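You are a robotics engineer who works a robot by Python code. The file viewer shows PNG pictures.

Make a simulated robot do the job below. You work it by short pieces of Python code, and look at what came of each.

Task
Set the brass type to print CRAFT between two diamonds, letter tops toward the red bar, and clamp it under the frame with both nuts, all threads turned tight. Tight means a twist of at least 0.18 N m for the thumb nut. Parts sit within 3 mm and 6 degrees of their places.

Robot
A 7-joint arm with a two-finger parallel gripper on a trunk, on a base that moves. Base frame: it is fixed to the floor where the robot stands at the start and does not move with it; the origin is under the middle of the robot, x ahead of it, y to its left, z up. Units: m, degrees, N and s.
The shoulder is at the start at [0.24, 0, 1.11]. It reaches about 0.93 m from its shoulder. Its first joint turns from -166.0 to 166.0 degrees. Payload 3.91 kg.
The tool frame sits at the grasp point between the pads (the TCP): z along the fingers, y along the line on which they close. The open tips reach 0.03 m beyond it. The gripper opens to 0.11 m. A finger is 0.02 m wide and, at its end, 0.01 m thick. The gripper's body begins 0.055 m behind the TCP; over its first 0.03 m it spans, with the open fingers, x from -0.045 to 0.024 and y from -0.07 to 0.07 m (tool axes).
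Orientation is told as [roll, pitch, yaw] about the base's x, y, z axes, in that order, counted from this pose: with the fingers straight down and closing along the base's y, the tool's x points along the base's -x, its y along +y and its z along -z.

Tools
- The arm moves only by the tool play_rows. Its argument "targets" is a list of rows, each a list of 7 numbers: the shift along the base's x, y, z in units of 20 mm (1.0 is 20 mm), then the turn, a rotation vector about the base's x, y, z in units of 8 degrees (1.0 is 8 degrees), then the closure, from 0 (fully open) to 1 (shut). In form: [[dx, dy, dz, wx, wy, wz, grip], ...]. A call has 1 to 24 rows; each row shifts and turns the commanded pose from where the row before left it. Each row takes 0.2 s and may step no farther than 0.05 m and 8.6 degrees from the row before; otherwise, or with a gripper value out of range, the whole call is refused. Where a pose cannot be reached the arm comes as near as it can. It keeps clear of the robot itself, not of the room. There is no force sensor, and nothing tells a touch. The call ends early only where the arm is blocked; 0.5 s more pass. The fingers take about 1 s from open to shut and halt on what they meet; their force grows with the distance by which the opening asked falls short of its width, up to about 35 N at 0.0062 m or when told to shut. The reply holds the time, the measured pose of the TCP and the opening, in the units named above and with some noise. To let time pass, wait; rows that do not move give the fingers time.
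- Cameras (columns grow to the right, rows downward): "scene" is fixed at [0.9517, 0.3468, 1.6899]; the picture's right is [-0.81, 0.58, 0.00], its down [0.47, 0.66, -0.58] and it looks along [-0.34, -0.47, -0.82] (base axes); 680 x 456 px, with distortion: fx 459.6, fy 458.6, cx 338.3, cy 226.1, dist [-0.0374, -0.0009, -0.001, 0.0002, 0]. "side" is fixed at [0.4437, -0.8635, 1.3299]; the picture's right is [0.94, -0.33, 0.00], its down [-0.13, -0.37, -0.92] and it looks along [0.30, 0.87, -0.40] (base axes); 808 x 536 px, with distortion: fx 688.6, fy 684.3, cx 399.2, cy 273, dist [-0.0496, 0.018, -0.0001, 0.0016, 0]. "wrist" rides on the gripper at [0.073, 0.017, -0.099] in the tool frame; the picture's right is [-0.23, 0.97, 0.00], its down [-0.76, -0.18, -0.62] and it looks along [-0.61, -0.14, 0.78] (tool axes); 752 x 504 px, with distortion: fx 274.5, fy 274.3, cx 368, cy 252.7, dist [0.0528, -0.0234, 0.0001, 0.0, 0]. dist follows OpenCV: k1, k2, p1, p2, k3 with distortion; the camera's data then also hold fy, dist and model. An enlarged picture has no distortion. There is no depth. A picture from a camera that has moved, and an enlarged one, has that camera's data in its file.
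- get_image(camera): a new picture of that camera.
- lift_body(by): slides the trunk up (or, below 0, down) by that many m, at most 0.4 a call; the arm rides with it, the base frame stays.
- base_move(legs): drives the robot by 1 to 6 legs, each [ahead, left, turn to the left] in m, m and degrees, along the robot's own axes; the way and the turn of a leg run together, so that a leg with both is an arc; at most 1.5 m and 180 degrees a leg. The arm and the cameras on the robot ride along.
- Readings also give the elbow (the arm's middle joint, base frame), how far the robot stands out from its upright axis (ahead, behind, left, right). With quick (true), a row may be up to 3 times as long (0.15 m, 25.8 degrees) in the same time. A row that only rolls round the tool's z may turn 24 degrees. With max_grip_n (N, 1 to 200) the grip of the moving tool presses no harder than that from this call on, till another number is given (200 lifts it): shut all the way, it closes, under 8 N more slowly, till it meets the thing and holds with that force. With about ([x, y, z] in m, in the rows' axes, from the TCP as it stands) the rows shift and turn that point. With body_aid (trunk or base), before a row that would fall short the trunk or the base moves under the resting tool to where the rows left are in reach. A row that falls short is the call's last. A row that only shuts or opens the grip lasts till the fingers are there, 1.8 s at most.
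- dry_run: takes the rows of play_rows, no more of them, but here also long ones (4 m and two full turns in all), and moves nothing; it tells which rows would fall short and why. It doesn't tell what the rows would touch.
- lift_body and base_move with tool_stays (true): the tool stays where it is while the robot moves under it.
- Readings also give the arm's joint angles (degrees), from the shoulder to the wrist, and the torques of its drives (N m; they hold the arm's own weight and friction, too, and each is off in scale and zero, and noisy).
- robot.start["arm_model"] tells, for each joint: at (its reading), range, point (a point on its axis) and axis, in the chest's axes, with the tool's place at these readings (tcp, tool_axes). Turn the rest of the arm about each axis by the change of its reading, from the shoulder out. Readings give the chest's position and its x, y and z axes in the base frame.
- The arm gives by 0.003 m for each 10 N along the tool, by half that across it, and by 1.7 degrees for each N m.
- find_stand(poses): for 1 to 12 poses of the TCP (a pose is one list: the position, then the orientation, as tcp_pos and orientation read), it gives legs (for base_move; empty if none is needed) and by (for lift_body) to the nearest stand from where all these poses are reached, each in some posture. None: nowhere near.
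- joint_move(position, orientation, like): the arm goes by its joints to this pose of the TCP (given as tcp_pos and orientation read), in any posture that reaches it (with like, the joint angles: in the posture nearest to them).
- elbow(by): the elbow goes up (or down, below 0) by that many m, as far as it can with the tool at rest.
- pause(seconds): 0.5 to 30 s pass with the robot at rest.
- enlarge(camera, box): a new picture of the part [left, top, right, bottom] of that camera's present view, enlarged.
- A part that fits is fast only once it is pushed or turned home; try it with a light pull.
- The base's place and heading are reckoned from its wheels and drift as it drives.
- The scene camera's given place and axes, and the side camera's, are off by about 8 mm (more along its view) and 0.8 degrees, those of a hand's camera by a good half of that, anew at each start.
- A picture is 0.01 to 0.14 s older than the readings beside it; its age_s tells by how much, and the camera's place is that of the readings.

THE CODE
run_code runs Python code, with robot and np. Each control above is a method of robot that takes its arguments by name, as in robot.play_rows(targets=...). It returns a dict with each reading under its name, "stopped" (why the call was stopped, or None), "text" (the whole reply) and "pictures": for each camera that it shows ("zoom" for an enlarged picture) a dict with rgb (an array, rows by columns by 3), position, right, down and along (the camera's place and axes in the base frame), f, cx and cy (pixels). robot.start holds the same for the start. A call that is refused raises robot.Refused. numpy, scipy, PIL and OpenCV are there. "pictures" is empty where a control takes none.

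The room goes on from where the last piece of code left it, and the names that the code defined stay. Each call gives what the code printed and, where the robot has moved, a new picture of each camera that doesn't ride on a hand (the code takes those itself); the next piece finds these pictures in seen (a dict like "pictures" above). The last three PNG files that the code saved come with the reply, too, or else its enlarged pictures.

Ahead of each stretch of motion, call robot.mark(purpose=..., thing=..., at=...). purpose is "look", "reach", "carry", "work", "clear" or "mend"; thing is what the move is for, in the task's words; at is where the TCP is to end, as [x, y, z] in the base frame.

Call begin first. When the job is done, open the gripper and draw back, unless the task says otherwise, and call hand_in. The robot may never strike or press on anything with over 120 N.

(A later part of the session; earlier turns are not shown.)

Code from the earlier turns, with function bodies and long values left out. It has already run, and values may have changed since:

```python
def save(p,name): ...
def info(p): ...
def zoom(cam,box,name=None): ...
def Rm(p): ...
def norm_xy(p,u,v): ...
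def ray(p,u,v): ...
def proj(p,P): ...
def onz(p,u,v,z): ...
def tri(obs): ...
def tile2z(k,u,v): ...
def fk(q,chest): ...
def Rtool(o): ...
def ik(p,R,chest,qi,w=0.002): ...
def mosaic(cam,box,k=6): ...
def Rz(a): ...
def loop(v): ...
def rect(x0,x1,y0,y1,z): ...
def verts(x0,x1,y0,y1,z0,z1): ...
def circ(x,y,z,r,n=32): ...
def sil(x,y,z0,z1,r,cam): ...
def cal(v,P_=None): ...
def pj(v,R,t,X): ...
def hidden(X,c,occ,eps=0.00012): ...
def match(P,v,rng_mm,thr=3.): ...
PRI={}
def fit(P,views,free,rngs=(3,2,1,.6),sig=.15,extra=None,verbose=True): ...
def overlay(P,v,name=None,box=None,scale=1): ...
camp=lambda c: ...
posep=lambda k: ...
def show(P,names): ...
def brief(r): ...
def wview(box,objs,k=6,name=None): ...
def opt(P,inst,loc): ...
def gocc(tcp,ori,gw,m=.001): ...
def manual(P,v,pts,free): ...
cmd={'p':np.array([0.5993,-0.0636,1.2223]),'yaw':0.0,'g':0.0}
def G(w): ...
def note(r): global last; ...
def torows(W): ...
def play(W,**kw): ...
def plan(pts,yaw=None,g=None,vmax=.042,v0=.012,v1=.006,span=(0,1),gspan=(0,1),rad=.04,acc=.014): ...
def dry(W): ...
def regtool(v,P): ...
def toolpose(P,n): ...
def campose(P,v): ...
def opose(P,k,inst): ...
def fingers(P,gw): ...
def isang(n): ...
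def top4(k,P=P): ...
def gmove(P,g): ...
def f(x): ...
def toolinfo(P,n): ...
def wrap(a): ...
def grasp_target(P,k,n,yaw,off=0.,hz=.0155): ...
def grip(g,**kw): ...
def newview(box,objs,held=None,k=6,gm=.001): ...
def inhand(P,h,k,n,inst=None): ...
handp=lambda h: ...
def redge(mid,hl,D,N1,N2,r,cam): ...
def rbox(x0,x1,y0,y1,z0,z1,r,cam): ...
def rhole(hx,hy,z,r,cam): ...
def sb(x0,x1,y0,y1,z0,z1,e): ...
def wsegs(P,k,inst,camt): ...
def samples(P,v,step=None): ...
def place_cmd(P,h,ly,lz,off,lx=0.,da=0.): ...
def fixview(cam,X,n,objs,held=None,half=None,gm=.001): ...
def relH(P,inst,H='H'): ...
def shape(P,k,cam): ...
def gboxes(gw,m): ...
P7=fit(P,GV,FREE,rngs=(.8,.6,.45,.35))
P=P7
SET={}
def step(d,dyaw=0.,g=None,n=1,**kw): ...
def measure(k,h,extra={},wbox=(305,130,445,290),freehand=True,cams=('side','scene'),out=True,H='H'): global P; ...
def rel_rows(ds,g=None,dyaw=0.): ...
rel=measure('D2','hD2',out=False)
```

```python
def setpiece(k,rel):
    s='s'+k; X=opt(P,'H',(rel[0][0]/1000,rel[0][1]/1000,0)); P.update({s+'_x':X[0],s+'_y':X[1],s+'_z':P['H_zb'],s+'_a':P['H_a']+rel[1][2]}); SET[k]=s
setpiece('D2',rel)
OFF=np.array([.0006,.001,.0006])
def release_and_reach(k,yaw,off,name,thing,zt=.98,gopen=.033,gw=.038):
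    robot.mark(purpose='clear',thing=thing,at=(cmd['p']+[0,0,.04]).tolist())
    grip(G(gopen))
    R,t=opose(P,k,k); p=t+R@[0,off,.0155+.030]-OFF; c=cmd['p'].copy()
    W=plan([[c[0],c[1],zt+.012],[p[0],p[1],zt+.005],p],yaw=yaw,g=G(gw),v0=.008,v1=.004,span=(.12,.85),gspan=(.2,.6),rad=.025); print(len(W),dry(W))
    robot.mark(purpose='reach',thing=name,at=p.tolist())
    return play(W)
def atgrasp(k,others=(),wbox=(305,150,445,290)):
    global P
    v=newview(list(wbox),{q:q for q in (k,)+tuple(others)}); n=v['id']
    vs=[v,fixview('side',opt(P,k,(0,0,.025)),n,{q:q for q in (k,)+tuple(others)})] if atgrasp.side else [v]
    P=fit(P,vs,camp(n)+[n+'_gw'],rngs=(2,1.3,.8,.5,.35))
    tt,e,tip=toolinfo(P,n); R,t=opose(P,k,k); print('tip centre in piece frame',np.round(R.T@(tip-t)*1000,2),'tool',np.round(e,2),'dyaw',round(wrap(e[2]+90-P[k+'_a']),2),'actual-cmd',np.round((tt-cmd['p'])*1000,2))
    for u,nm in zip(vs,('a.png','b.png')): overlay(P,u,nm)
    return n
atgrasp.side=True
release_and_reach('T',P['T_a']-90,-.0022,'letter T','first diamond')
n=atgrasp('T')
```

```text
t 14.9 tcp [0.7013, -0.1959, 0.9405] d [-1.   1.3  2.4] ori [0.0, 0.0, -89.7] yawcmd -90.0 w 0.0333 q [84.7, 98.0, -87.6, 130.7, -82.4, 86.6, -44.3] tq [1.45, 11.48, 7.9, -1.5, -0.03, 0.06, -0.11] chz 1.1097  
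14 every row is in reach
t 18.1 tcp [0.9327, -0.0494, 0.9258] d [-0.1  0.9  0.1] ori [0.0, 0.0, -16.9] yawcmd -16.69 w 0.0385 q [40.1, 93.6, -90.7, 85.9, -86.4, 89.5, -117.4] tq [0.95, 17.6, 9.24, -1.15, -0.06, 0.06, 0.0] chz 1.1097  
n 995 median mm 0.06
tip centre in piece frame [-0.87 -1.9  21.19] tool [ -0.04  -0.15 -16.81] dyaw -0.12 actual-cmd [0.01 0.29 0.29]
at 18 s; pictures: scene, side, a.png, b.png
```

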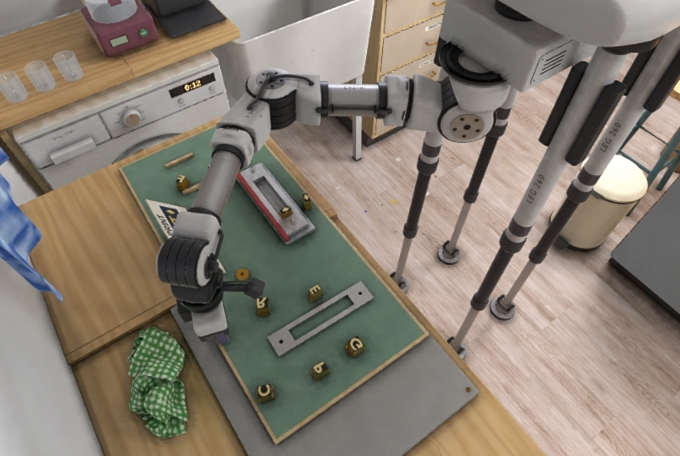

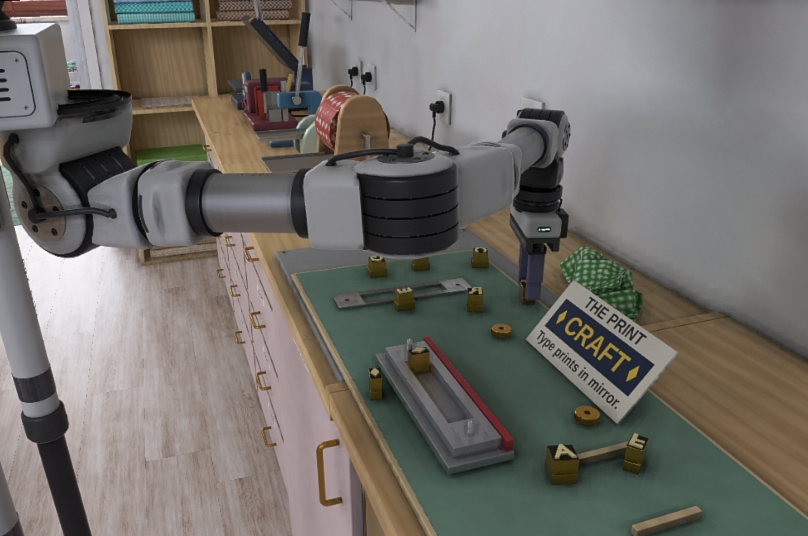

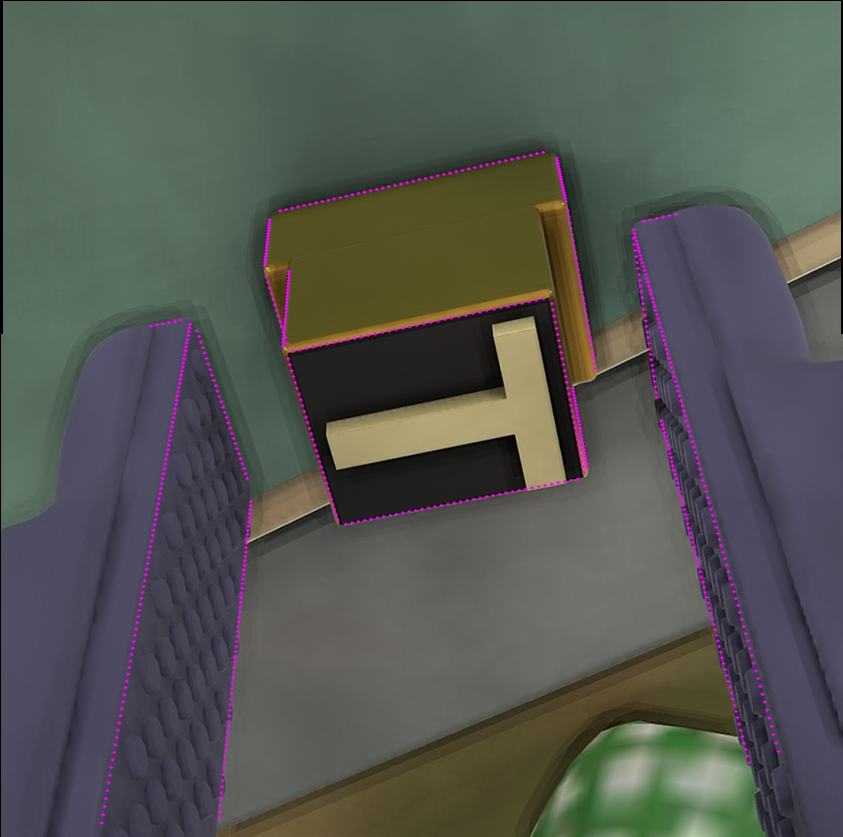

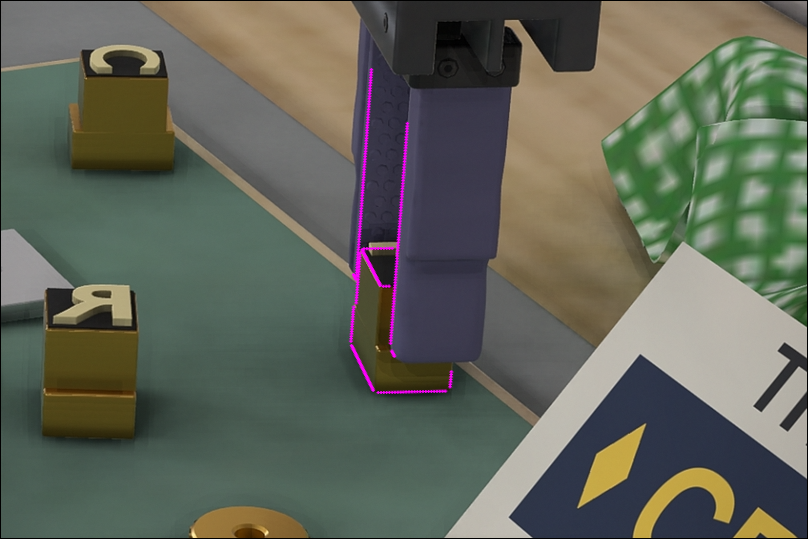

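```python
def checkrow(free=None,cams=('side','scene'),holder=False):
    global P
    X=opt(P,'H',(0,0,.03)); vs=[fixview(c,X,None,{'H':'H',**SET},half={'side':(75,70),'scene':(56,50)}[c]) for c in cams]
    fr=sum([posep(SET[k]) for k in (free or SET)],[])+(posep('H') if holder else [])
    P=fit(P,vs,fr,rngs=(1,.6,.4))
    for k,s in SET.items(): print(k,*[np.round(a,2) for a in relH(P,s)])
    if holder: show(P,posep('H'))
    checkrow.vs=vs
def freeface():
    if not SET: return P['H_sl']/2
    return min(relH(P,s)[0][1]/1000-P[k+'_w']/2 for k,s in SET.items())
def pick_and_hover(k,n,name,gap=.0025,a=90.,off=np.array([-.0001,.0008,.0005]),zt=.995,yawadd=0.):
    h='h'+k; inhand(P,h,k,n); P[h+'_y']=0.0001; P[h+'_a']=a-.12
    grip(1.0,max_grip_n=15)
    ly=freeface()-gap-P[k+'_w']/2
    p,y=place_cmd(P,h,ly,P['H_zt']+.002,off); y+=yawadd; c=cmd['p'].copy()
    W=plan([[c[0],c[1],zt],[p[0],p[1],zt],p],yaw=y,v0=.008,v1=.003,span=(.12,.8),rad=.022); print(len(W),dry(W),'ly',ly)
    robot.mark(purpose='carry',thing=name,at=(p-[0,0,.0135]).tolist())
    play(W); return ly
checkrow(holder=True)
ly=pick_and_hover('T',n,'letter T')
rel=measure('T','hT')
```

```text
n 2546 median mm 0.064
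D2 [ 0.44 58.66 12.55] [0.   0.   0.17]
H_x 701.98; H_y -256.97; H_a -0.01
t 19.4 tcp [0.9329, -0.049, 0.9262] d [0.1 1.3 0.5] ori [0.0, -0.2, -16.5] yawcmd -16.69 w 0.0227 q [40.1, 93.6, -90.7, 85.8, -86.4, 89.6, -117.8] tq [0.87, 17.88, 9.18, -0.83, -0.04, 0.06, -0.06] chz 1.1097  
15 every row is in reach ly 0.04032701606721728
t 22.9 tcp [0.7012, -0.216, 0.9499] d [-0.8  3.4 -1.5] ori [0.1, -0.2, -89.8] yawcmd -89.89 w 0.0226 q [87.1, 97.4, -86.2, 129.5, -82.1, 88.3, -47.6] tq [0.89, 11.6, 8.01, -1.19, 0.03, -0.24, -0.1] chz 1.1127  
n 2707 median mm 0.083
v8_tx 0.26; v8_ty 0.29; v8_tz 0.19; v8_rx -0.02; v8_ry 0.06; v8_rz 0.00; hT_x -1.99; hT_y 0.12; hT_z -45.57; hT_a 89.82; hT_rx 0.28; hT_ry 0.16
rel (array([-0.2924, 42.4614, 23.6111]), array([-0.1266, -0.3182,  0.0762])) actual-cmd [-0.44  3.13 -1.43]
at 23 s; pictures: scene, side, a.png, b.png, c.png
```

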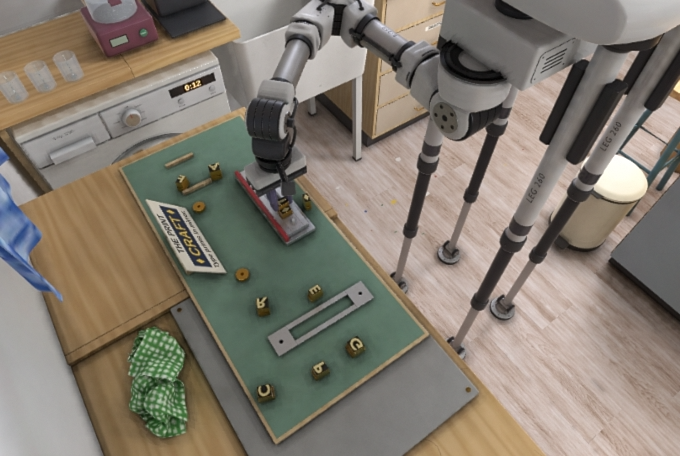

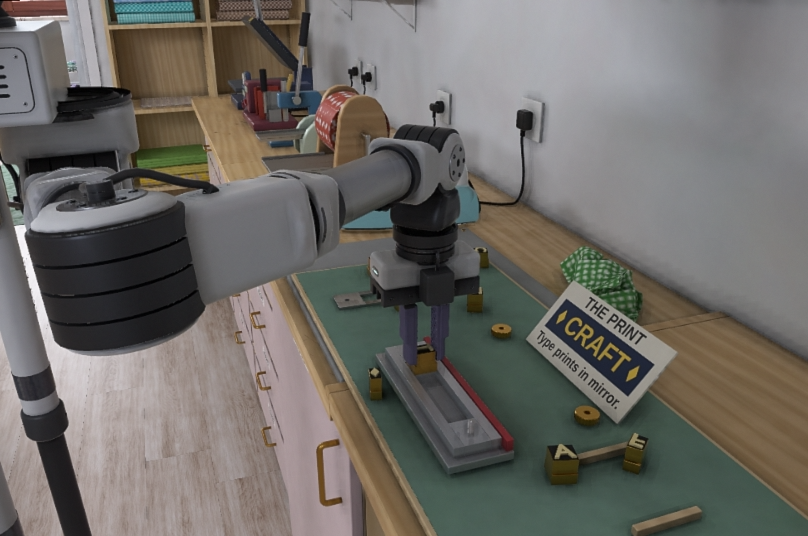

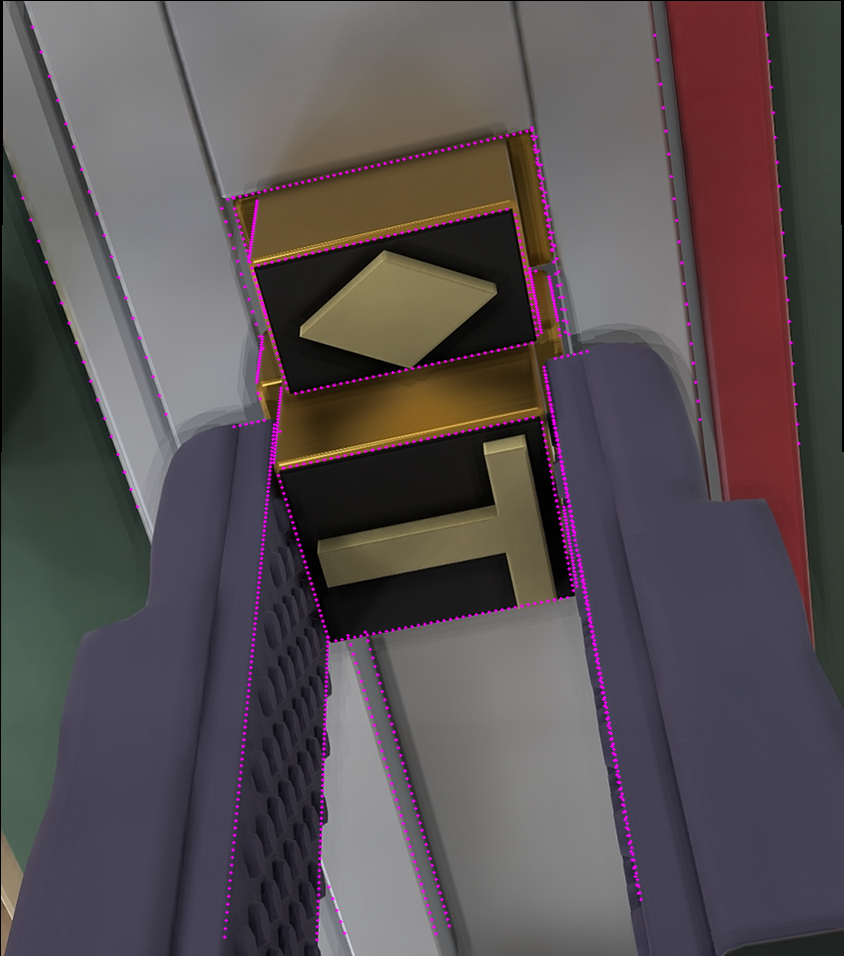

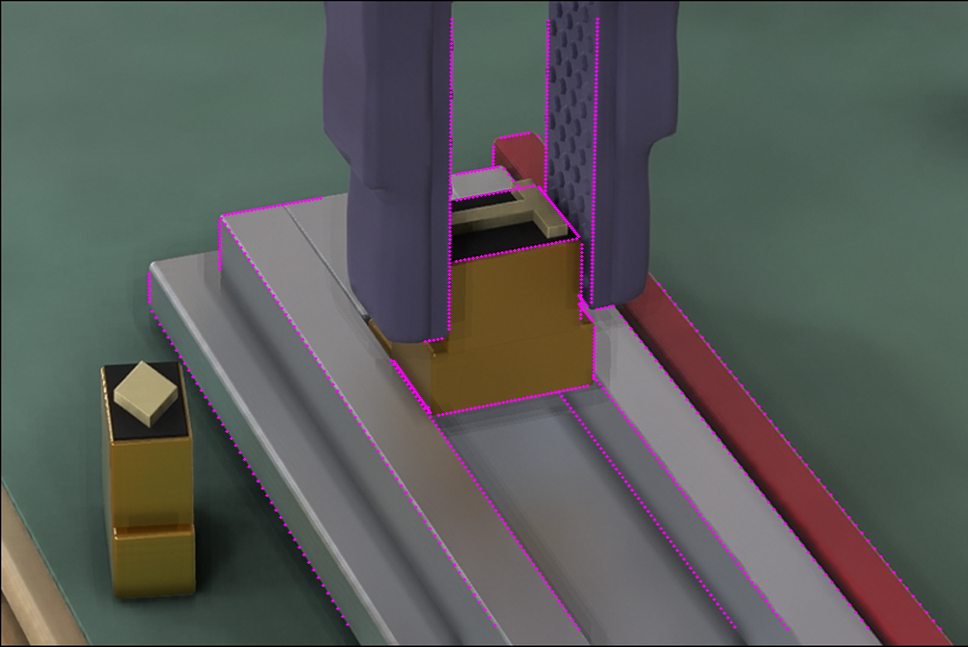

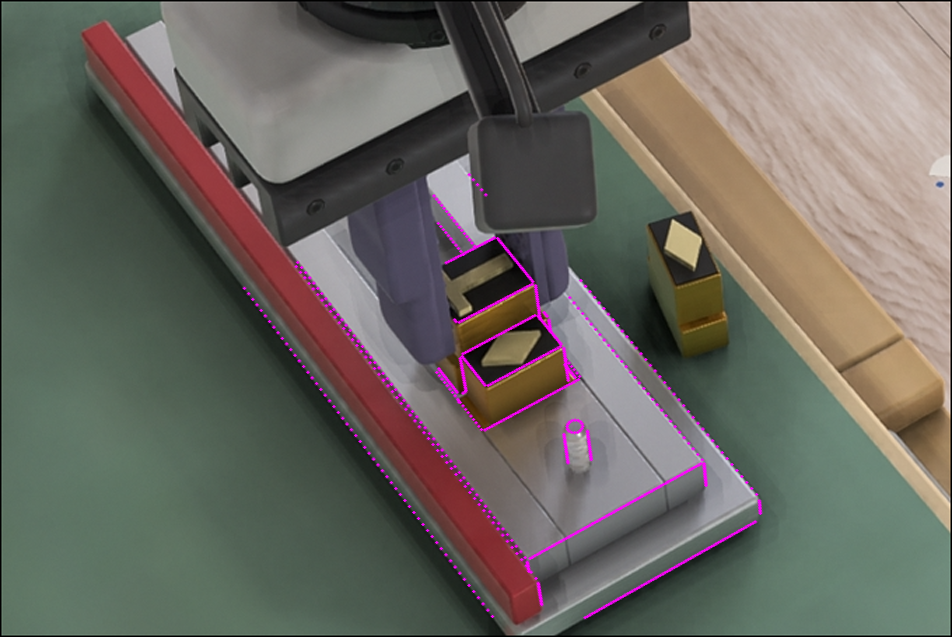

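```python
play(rel_rows([(.25,0,-1.5),(.3,0,-4.5),(.3,0,-8.5),(.3,0.2,-10.6)]))
rel=measure('T','hT',out=False); print('gap',freeface()*1000-rel[0][1]-P['T_w']*500); overlay(P,measure.vs[0],'a.png',[150,100,700,750],1.6)
```

```text
t 24.0 tcp [0.701, -0.2187, 0.9396] d [-1.3  0.5 -1.2] ori [0.0, -0.1, -89.7] yawcmd -89.89 w 0.0226 q [87.0, 96.6, -87.7, 129.3, -83.4, 87.6, -47.9] tq [1.15, 11.6, 8.37, -1.37, -0.3, -0.13, -0.13] chz 1.1127  
n 2640 median mm 0.083
v9_tx 1.19; v9_ty 0.98; v9_tz 0.48; v9_rx 0.00; v9_ry -0.02; v9_rz 0.02; hT_x -2.11; hT_y 0.02; hT_z -45.51; hT_a 89.77; hT_rx 0.04; hT_ry 0.33
rel (array([ 0.4414, 41.7592, 13.525 ]), array([ 0.2362, -0.0432,  0.0861])) actual-cmd [ 0.12  1.95 -0.99]
gap 1.0677770765061858
at 24 s; pictures: scene, side, a.png
```

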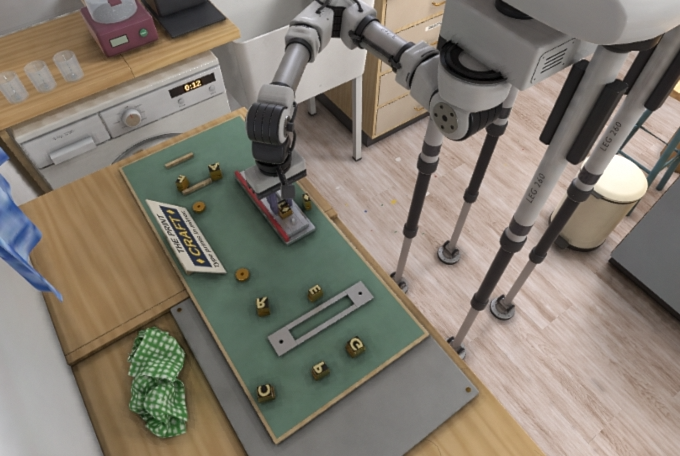

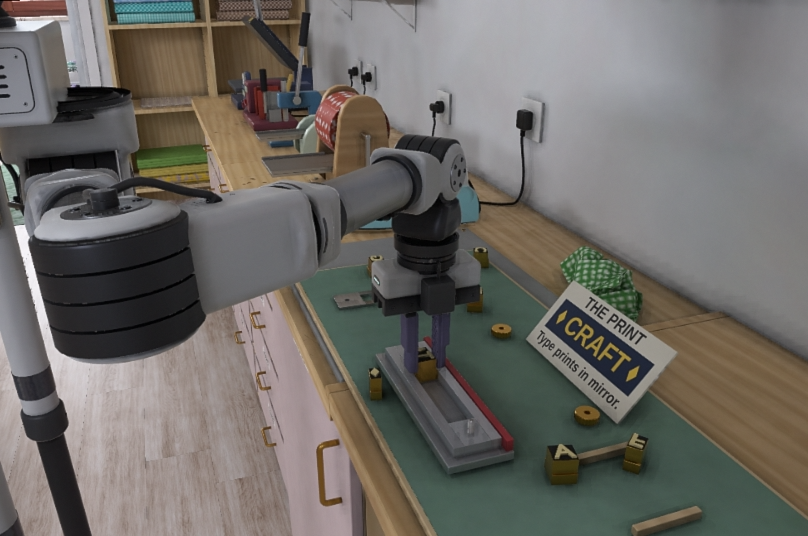

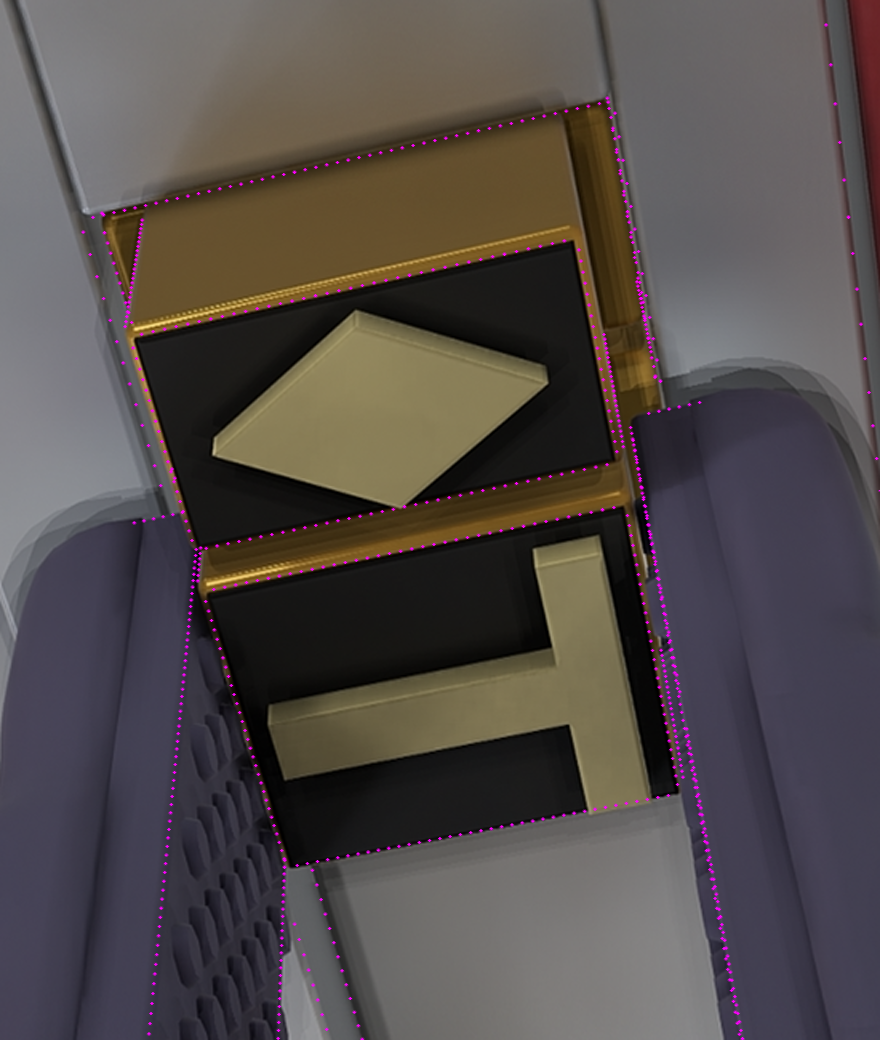

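```python
def gapof(k,rel): return freeface()*1000-rel[0][1]-P[k+'_w']*500
play(rel_rows([(-.3,1.1,-.4),(-.3,1.15,-1.3)]))
rel=measure('T','hT',out=False); print('gap',gapof('T',rel)); overlay(P,measure.vs[0],'a.png',[150,100,700,750],1.6)
```

```text
t 24.7 tcp [0.7016, -0.217, 0.9382] d [-0.4  1.  -1.3] ori [0.1, -0.2, -89.7] yawcmd -89.89 w 0.0226 q [87.1, 96.6, -87.7, 129.6, -83.6, 87.5, -47.7] tq [1.83, 11.65, 8.22, -1.3, -0.06, -0.03, -0.11] chz 1.1127  
n 2631 median mm 0.085
v10_tx 0.82; v10_ty 0.69; v10_tz 0.67; v10_rx -0.00; v10_ry 0.07; v10_rz -0.01; hT_x -2.19; hT_y 0.15; hT_z -45.52; hT_a 89.66; hT_rx 0.17; hT_ry 0.49
rel (array([ 0.3136, 42.4226, 12.7834]), array([ 0.3222, -0.2138, -0.0406])) actual-cmd [ 0.13  1.44 -0.41]
gap 0.40443020157287535
at 25 s; pictures: scene, side, a.png
```

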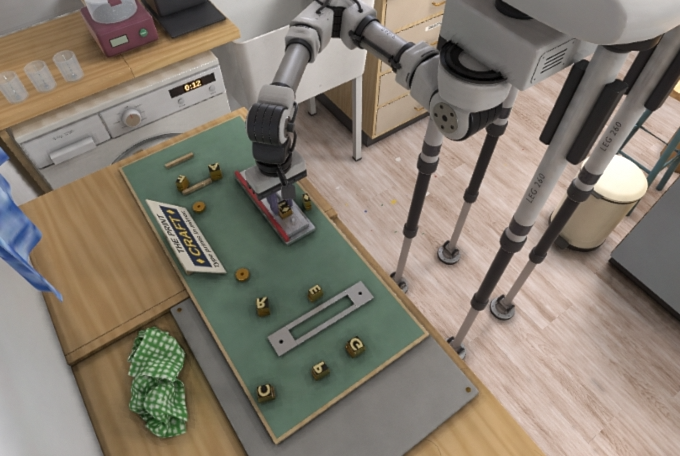

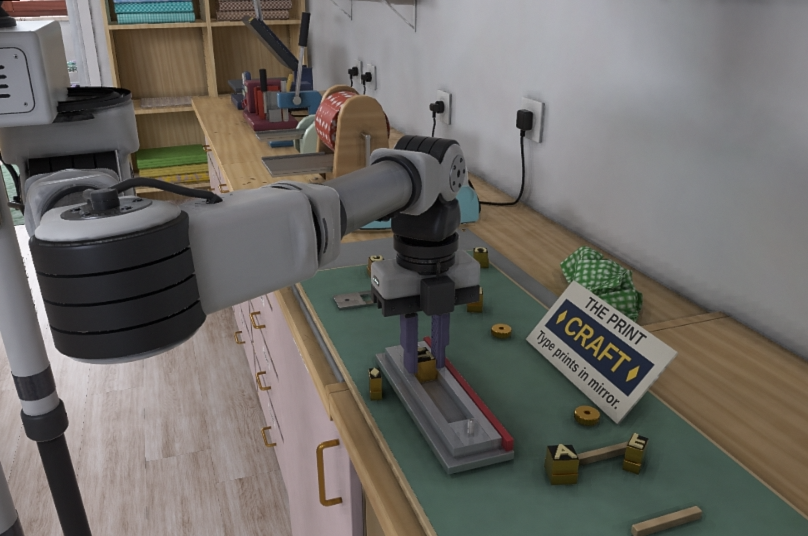

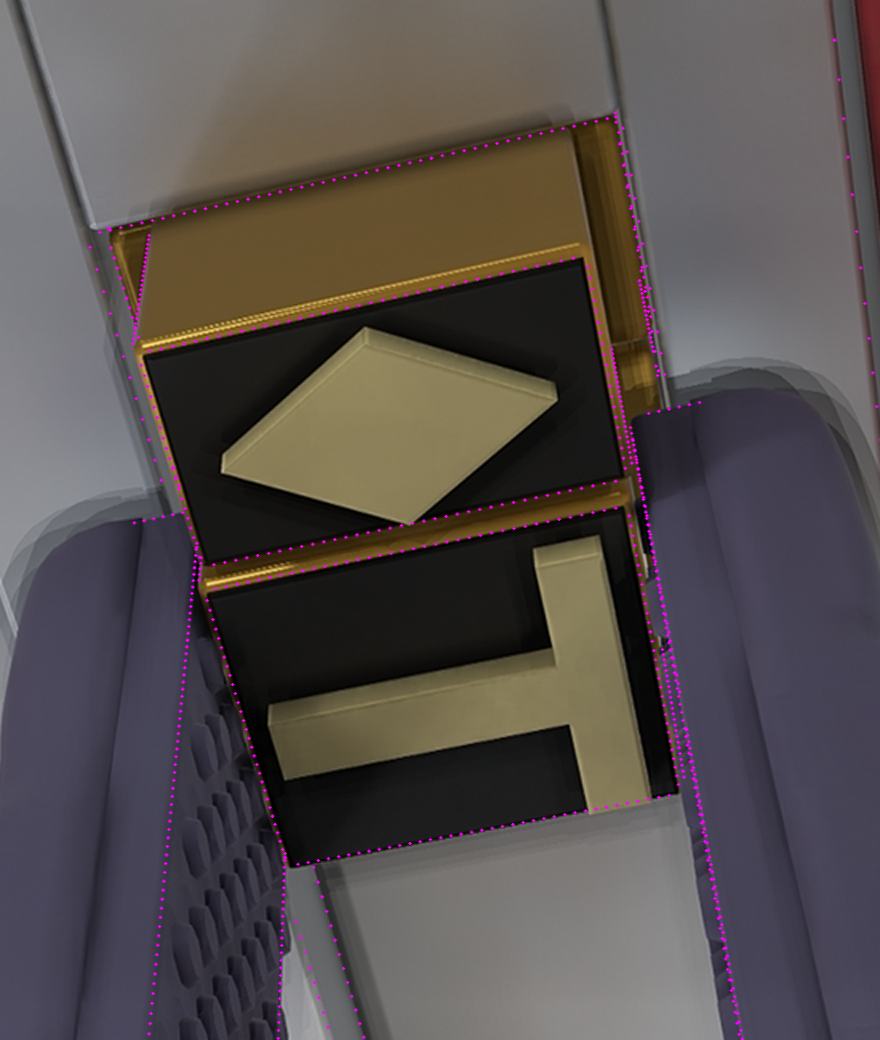

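```python
setpiece('T',rel)
OFF=np.array([.0002,.0009,.0002])
release_and_reach('F',P['F_a']-90,-.0037,'letter F','letter T')
n=atgrasp('F')
```

```text
t 25.5 tcp [0.7015, -0.217, 0.9382] d [-0.5  1.  -1.3] ori [0.1, -0.2, -89.7] yawcmd -89.89 w 0.0326 q [87.1, 96.6, -87.7, 129.6, -83.6, 87.5, -47.7] tq [1.23, 12.52, 8.03, -0.95, -0.11, 0.02, -0.05] chz 1.1127  
22 every row is in reach
t 30.5 tcp [0.8439, -0.413, 0.9253] d [-0.5  2.1 -0.8] ori [-0.1, 0.0, 129.2] yawcmd -231.09 w 0.0363 q [74.8, 101.6, -100.9, 82.0, -76.8, 81.0, 55.9] tq [1.43, 17.95, 8.42, -2.42, -0.09, 0.11, -0.09] chz 1.1127  
n 833 median mm 0.094
tip centre in piece frame [-0.55 -4.39 20.81] tool [ -0.14  -0.11 129.29] dyaw 0.38 actual-cmd [ 0.17  1.71 -0.5 ]
at 30 s; pictures: scene, side, a.png, b.png
```

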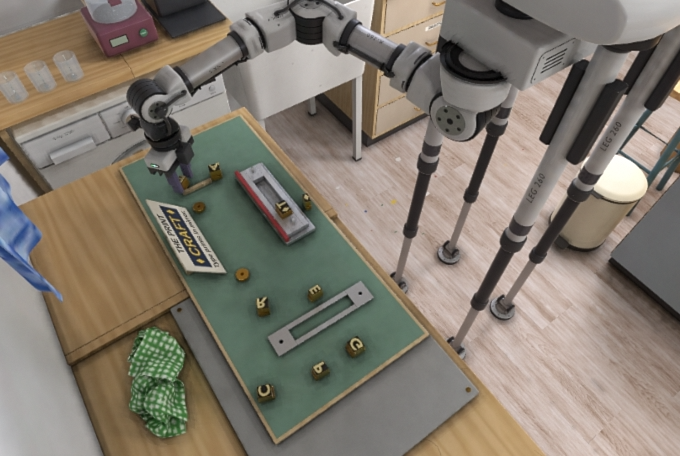

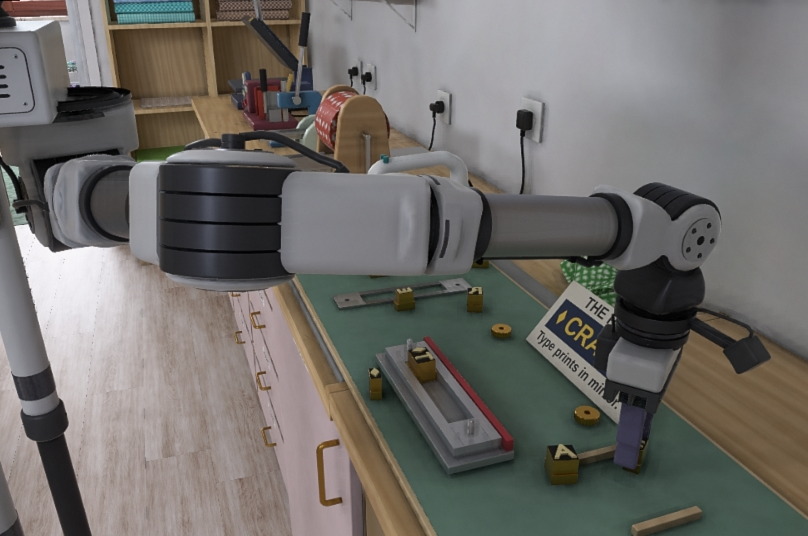

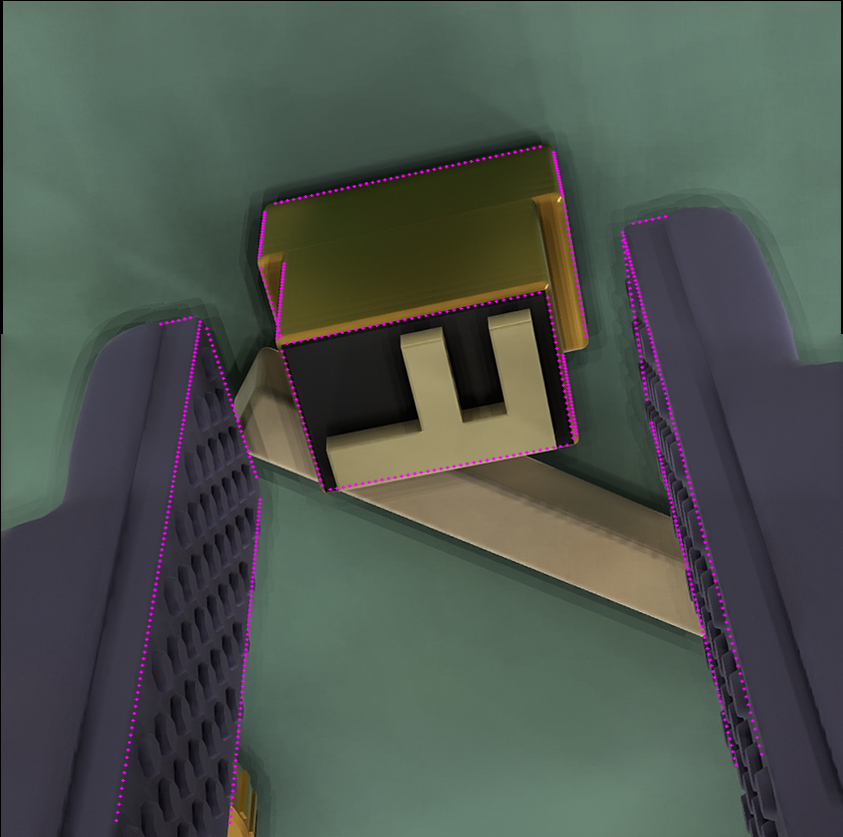

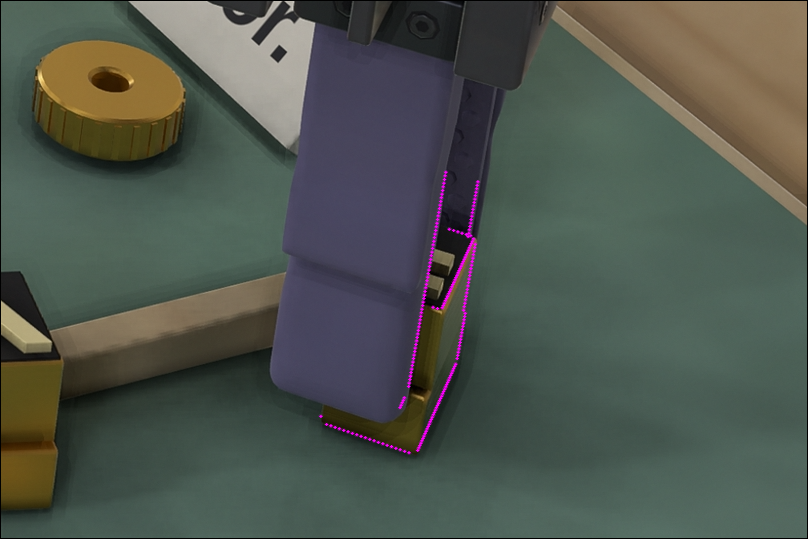

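```python
def pick_and_hover(k,n,name,gap=.004,a=90.,off=np.array([-.0002,.0018,-.0005]),zt=.995,yawadd=0.,hz=.0035):
    h='h'+k; inhand(P,h,k,n); P[h+'_y']=0.0001; P[h+'_a']=a-.2
    grip(1.0,max_grip_n=15)
    ly=freeface()-gap-P[k+'_w']/2
    p,y=place_cmd(P,h,ly,P['H_zt']+hz,off); y+=yawadd; c=cmd['p'].copy()
    W=plan([[c[0],c[1],zt],[p[0],p[1],zt],p],yaw=y,v0=.008,v1=.003,span=(.14,.8),rad=.022); print(len(W),dry(W),'ly',ly)
    robot.mark(purpose='carry',thing=name,at=(p-[0,0,.015]).tolist())
    play(W); return ly
checkrow()
ly=pick_and_hover('F',n,'letter F')
rel=measure('F','hF'); print('gap',gapof('F',rel))
```

```text
n 2773 median mm 0.07
D2 [ 0.62 58.57 12.55] [0.   0.   1.16]
T [-0.23 42.19 12.55] [0.   0.   0.24]
t 32.0 tcp [0.844, -0.413, 0.9252] d [-0.4  2.1 -0.9] ori [-0.2, 0.0, 129.2] yawcmd -231.09 w 0.0229 q [74.8, 101.6, -100.9, 82.0, -76.8, 81.0, 55.9] tq [1.39, 17.84, 8.46, -2.21, -0.1, 0.05, -0.02] chz 1.1127  
23 every row is in reach ly 0.02094480029537358
t 37.0 tcp [0.7022, -0.2404, 0.9547] d [0.1 1.9 1.2] ori [0.0, 0.0, -89.5] yawcmd -89.81 w 0.0229 q [89.3, 98.1, -85.6, 127.1, -80.9, 88.6, -52.5] tq [1.22, 12.5, 8.18, -1.9, -0.09, 0.0, -0.03] chz 1.1092  
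n 3077 median mm 0.083
v12_tx 0.60; v12_ty -0.05; v12_tz 0.19; v12_rx 0.10; v12_ry -0.01; v12_rz -0.00; hF_x -4.01; hF_y -0.07; hF_z -44.52; hF_a 89.96; hF_rx -0.05; hF_ry -0.86
rel (array([ 1.05  , 20.6924, 28.9158]), array([-0.8167,  0.114 ,  0.5059])) actual-cmd [1.09 1.94 0.7 ]
gap 4.252366895873684
at 37 s; pictures: scene, side, a.png, b.png, c.png
```

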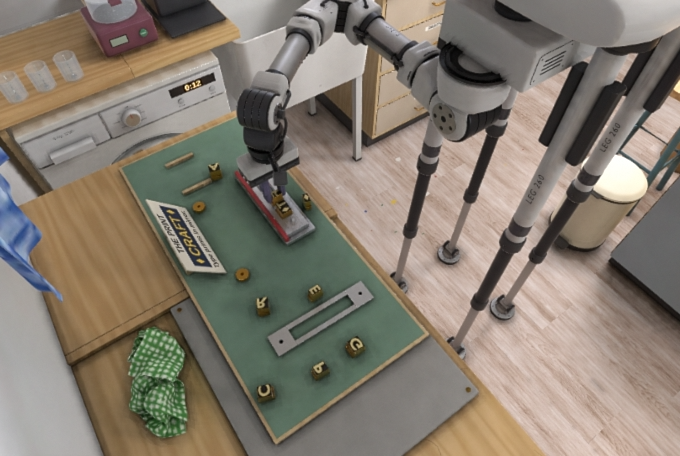

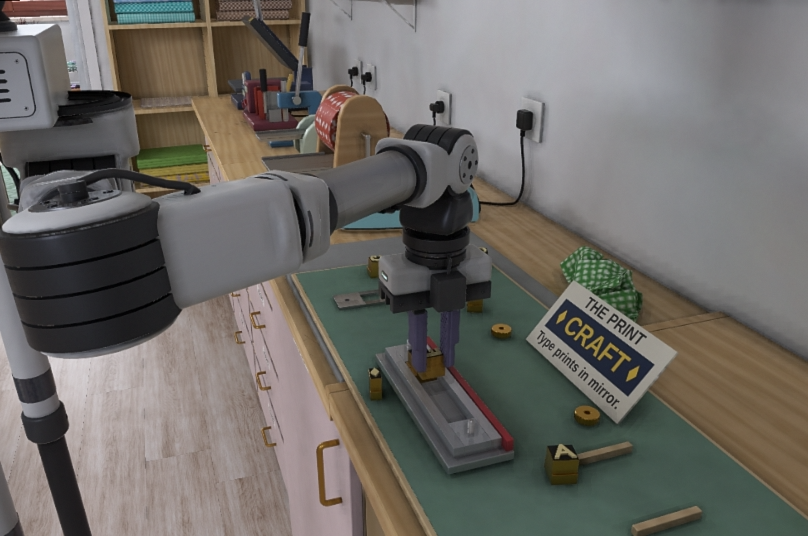

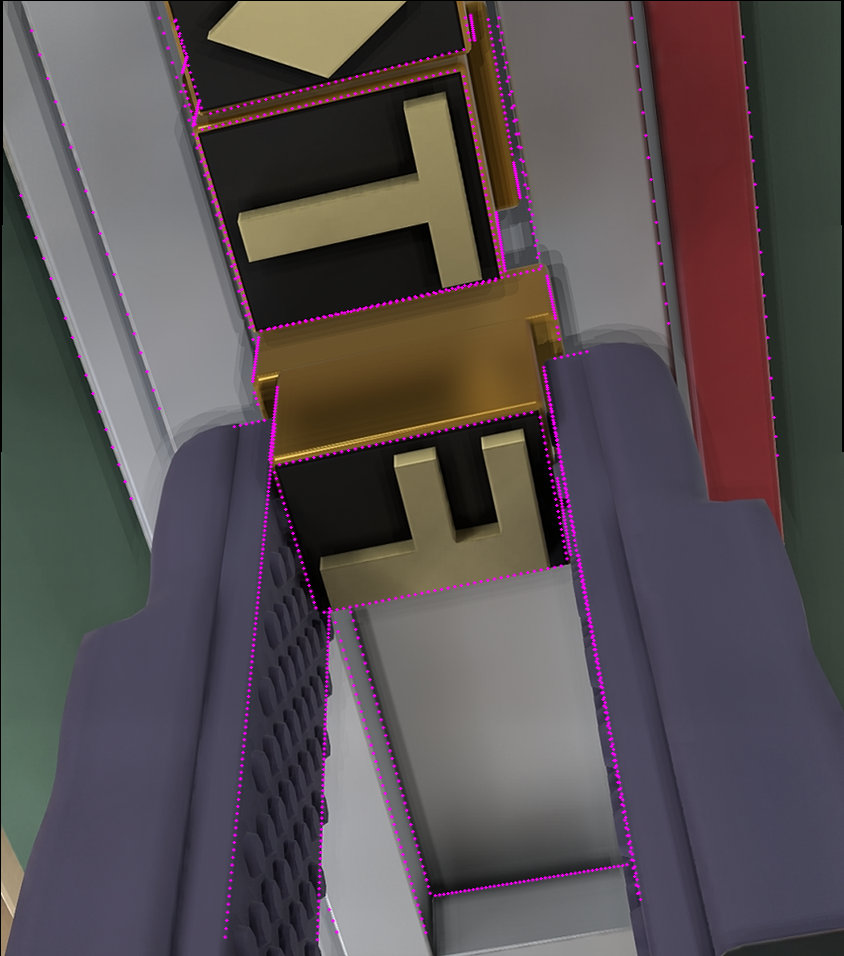

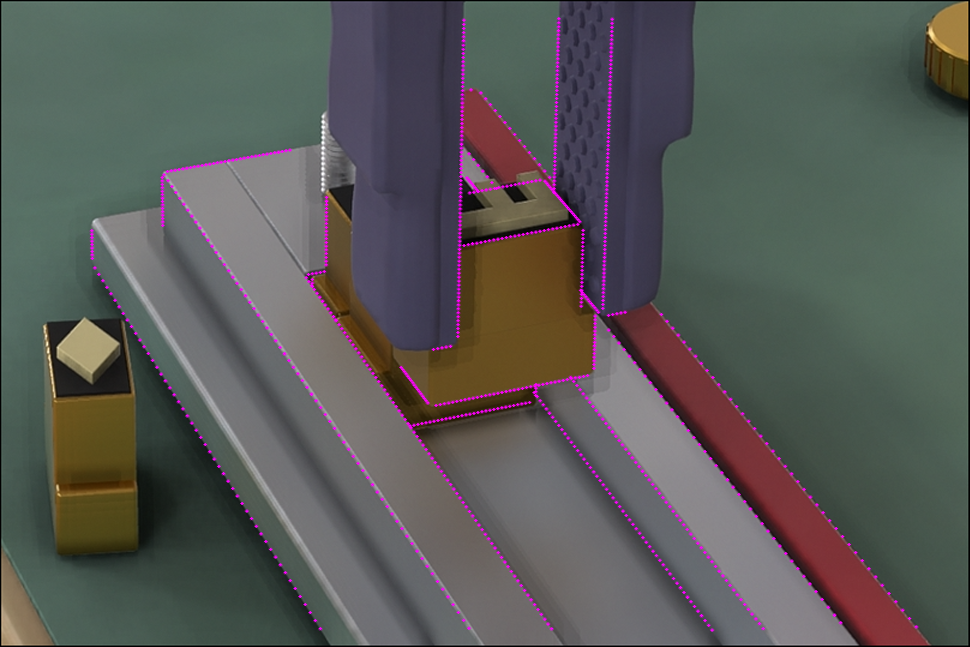

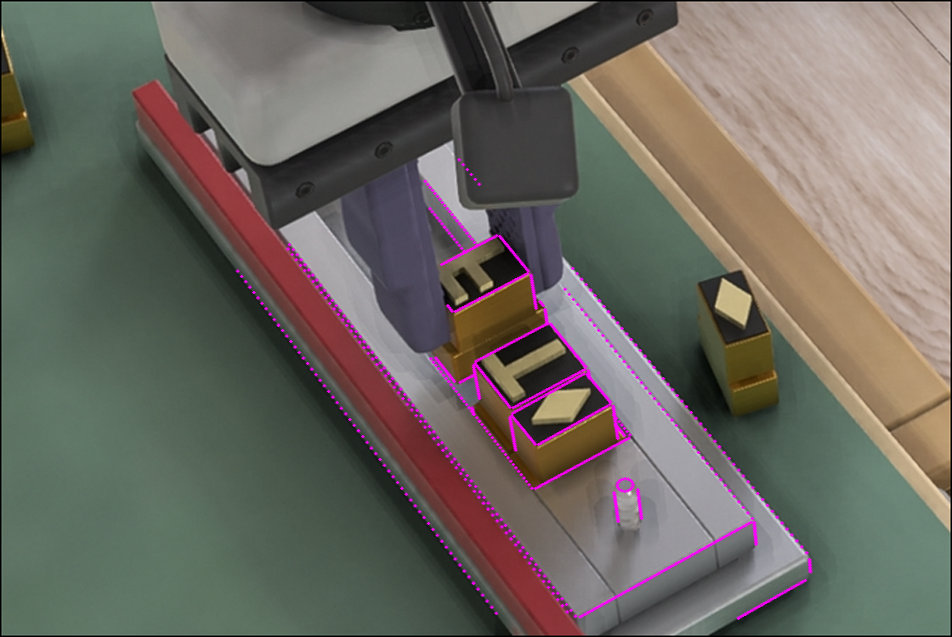

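```python
play(rel_rows([(-.8,1.5,-2.2),(-1.1,2.0,-3.8)],dyaw=-.4))
rel=measure('F','hF',out=False); print('gap',gapof('F',rel))
if abs(rel[0][0])<.42:
    dx=-rel[0][0]*.8; dz=13.2-rel[0][2]; gp=gapof('F',rel)
    play(rel_rows([(dx,0,-1.5),(dx,0,-4.5),(dx,gp*.3,dz+3),(dx,gp-.4,dz)]))
    rel=measure('F','hF',out=False); print('gap',gapof('F',rel))
overlay(P,measure.vs[0],'a.png',[150,100,700,750],1.6)
```

```text
t 37.7 tcp [0.6996, -0.2399, 0.9496] d [-1.4  0.4 -0.1] ori [-0.1, 0.1, -90.0] yawcmd -90.21 w 0.0229 q [89.4, 97.9, -86.1, 127.6, -81.4, 88.2, -51.6] tq [1.68, 12.01, 8.49, -1.19, -0.13, -0.03, 0.0] chz 1.1092  
n 2551 median mm 0.088
v13_tx 0.19; v13_ty 0.48; v13_tz 0.90; v13_rx 0.08; v13_ry -0.19; v13_rz -0.02; hF_x -3.89; hF_y 0.07; hF_z -44.56; hF_a 90.09; hF_rx 0.28; hF_ry -1.03
rel (array([-1.7357, 21.9136, 24.5984]), array([-0.9516, -0.3725,  0.0704])) actual-cmd [-0.89  1.25  0.22]
gap 3.0312235346399765
at 38 s; pictures: scene, side, a.png
```

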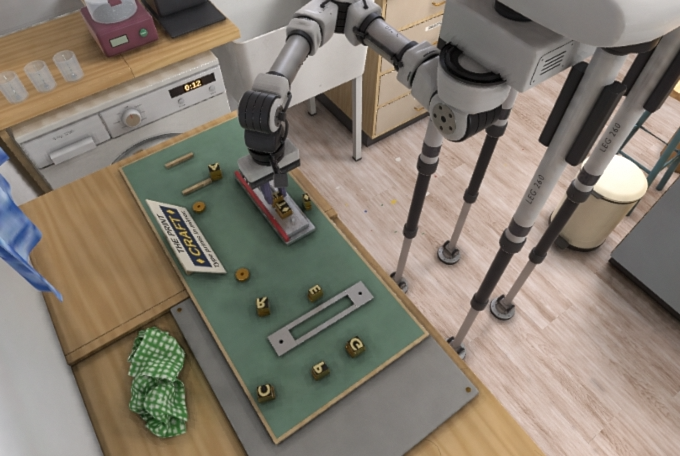

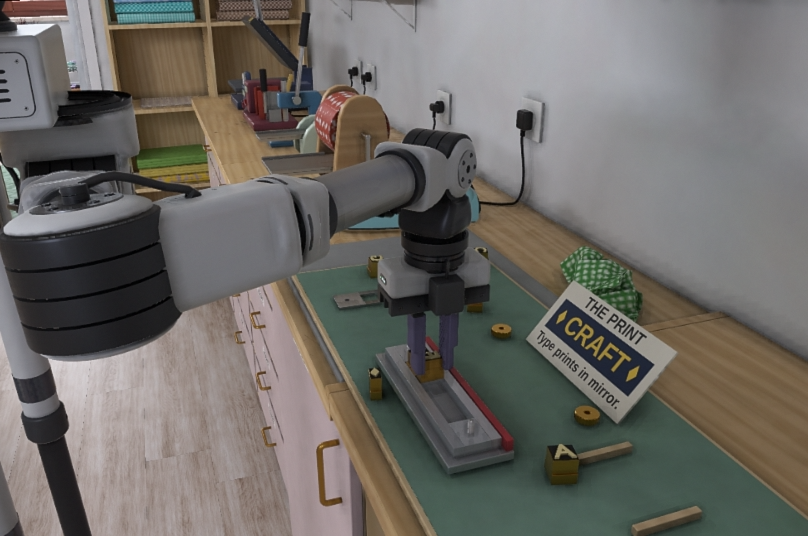

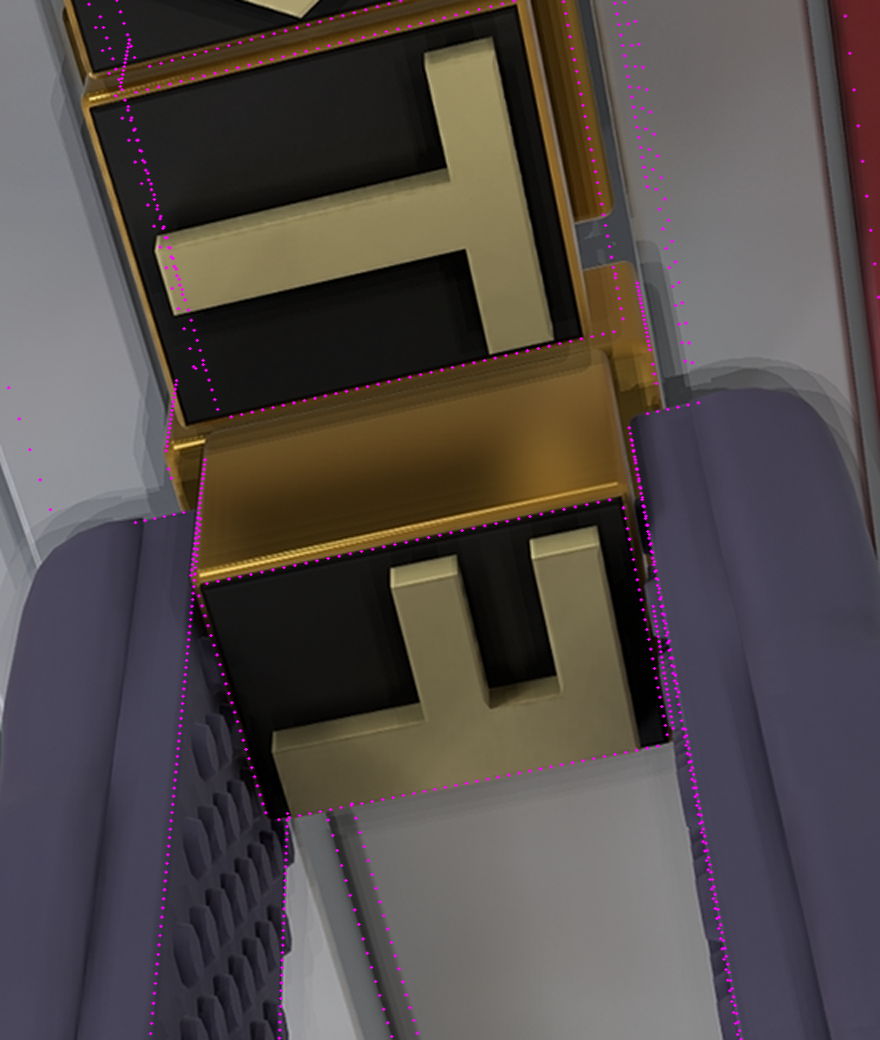

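```python
def score(P,vs,tol=.13):
    good=0;tot=0
    for v in vs:
        Rc,tc=campose(P,v); S_=samples(P,v)
        for k,(I,Tt,mm,n,ppm) in match(P,v,.4).items():
            S,_=wsegs(P,k,v['objs'][k],tc); X=S[I,0]+(S[I,1]-S[I,0])*Tt[:,None]
            r=((pj(v,Rc,tc,X)-mm)*n).sum(1)/ppm; good+=np.exp(-.5*(r/tol)**2).sum()
        tot+=sum(len(s[0]) for s in S_.values())
    return good/tot
def robustfit(P,vs,n,starts=None):
    best=None
    for d in starts or [(0,0,0),(1.3,0,0),(-1.3,0,0),(0,1.3,0),(0,-1.3,0),(.9,.9,.9),(.9,-.9,.9)]:
        Q=dict(P)
        for s,x in zip('xyz',d): Q[n+'_t'+s]=x/1000; Q[n+'_r'+s]=0.
        Q=fit(Q,vs,camp(n)+[n+'_gw'],rngs=(1.5,1,.6,.4),verbose=False); sc=score(Q,vs)
        if best is None or sc>best[0]: best=(sc,Q)
    print('score',round(best[0],3)); return best[1]
def refit(k,h,vs,freehand=True,H='H',freeset=False):
    global P
    n=vs[0]['id']; Q=robustfit(P,vs,n)
    if freehand:
        for q in handp(h): PRI[q]=(Q[q],1. if isang(q) else .001)
        fs=sum([posep(s) for s in SET.values()],[]) if freeset else []
        for q in fs: PRI[q]=(Q[q],.3 if isang(q) else .0002)
        Q=fit(Q,vs,camp(n)+[n+'_gw']+handp(h)+fs,rngs=(.8,.5,.35))
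        for q in fs: PRI.pop(q)
    P=Q; show(P,camp(n)+handp(h)); rel=relH(P,(n,h),H); print('rel',rel,'actual-cmd',np.round((toolpose(P,n)[1]-cmd['p'])*1000,2),'score',round(score(P,vs),3))
    return rel
def measure(k,h,extra={},wbox=(305,130,445,290),freehand=True,cams=('side','scene'),out=True,H='H',freeset=True):
    objs={'H':H,**SET,**extra}
    v=newview(list(wbox),objs,held=(k,h)); n=v['id']
    X=opose(P,None,(n,h))[1]+[0,0,.008]; vs=[v]+[fixview(c,X,n,objs,(k,h)) for c in cams]
    for u in vs[1:]:
        if u['cam']=='scene': u['skip']=('fg',)
    measure.vs=vs
    rel=refit(k,h,vs,freehand,H,freeset)
    if out:
        for u,nm,s in zip(vs,('a.png','b.png','c.png'),(1,1.2,1.4)): overlay(P,u,nm,None,s)
    return rel
P.update(hF_x=-.00401,hF_y=0.,hF_z=-.04452,hF_a=89.96,hF_rx=0.,hF_ry=-.86)
rel=refit('F','hF',measure.vs,freeset=True); print('gap',gapof('F',rel)); overlay(P,measure.vs[0],'a.png',[150,100,700,750],1.6)
```

```text
Traceback (most recent call last):
  File "code38", line 42, in <module>
    rel=refit('F','hF',measure.vs,freeset=True); print('gap',gapof('F',rel)); overlay(P,measure.vs[0],'a.png',[150,100,700,750],1.6)
                       ^^^^^^^^^^
AttributeError: 'function' object has no attribute 'vs'
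at 38 s; pictures: none, as the robot has not moved
```

```python
rel=measure('F','hF',out=False); print('gap',gapof('F',rel)); overlay(P,measure.vs[0],'a.png',[150,100,700,750],1.6); overlay(P,measure.vs[1],'b.png',None,1.3)
```

```text
score 0.657
n 3051 median mm 0.085
v14_tx 2.54; v14_ty 0.52; v14_tz 0.96; v14_rx 0.10; v14_ry 0.05; v14_rz -0.06; hF_x -3.81; hF_y -0.01; hF_z -44.67; hF_a 90.16; hF_rx 0.04; hF_ry -1.08
rel (array([ 0.3503, 21.8806, 24.5589]), array([-0.9863,  0.1111,  0.1046])) actual-cmd [1.45 1.29 0.29] score 0.678
gap 3.102634963611435
at 38 s; pictures: a.png, b.png
```

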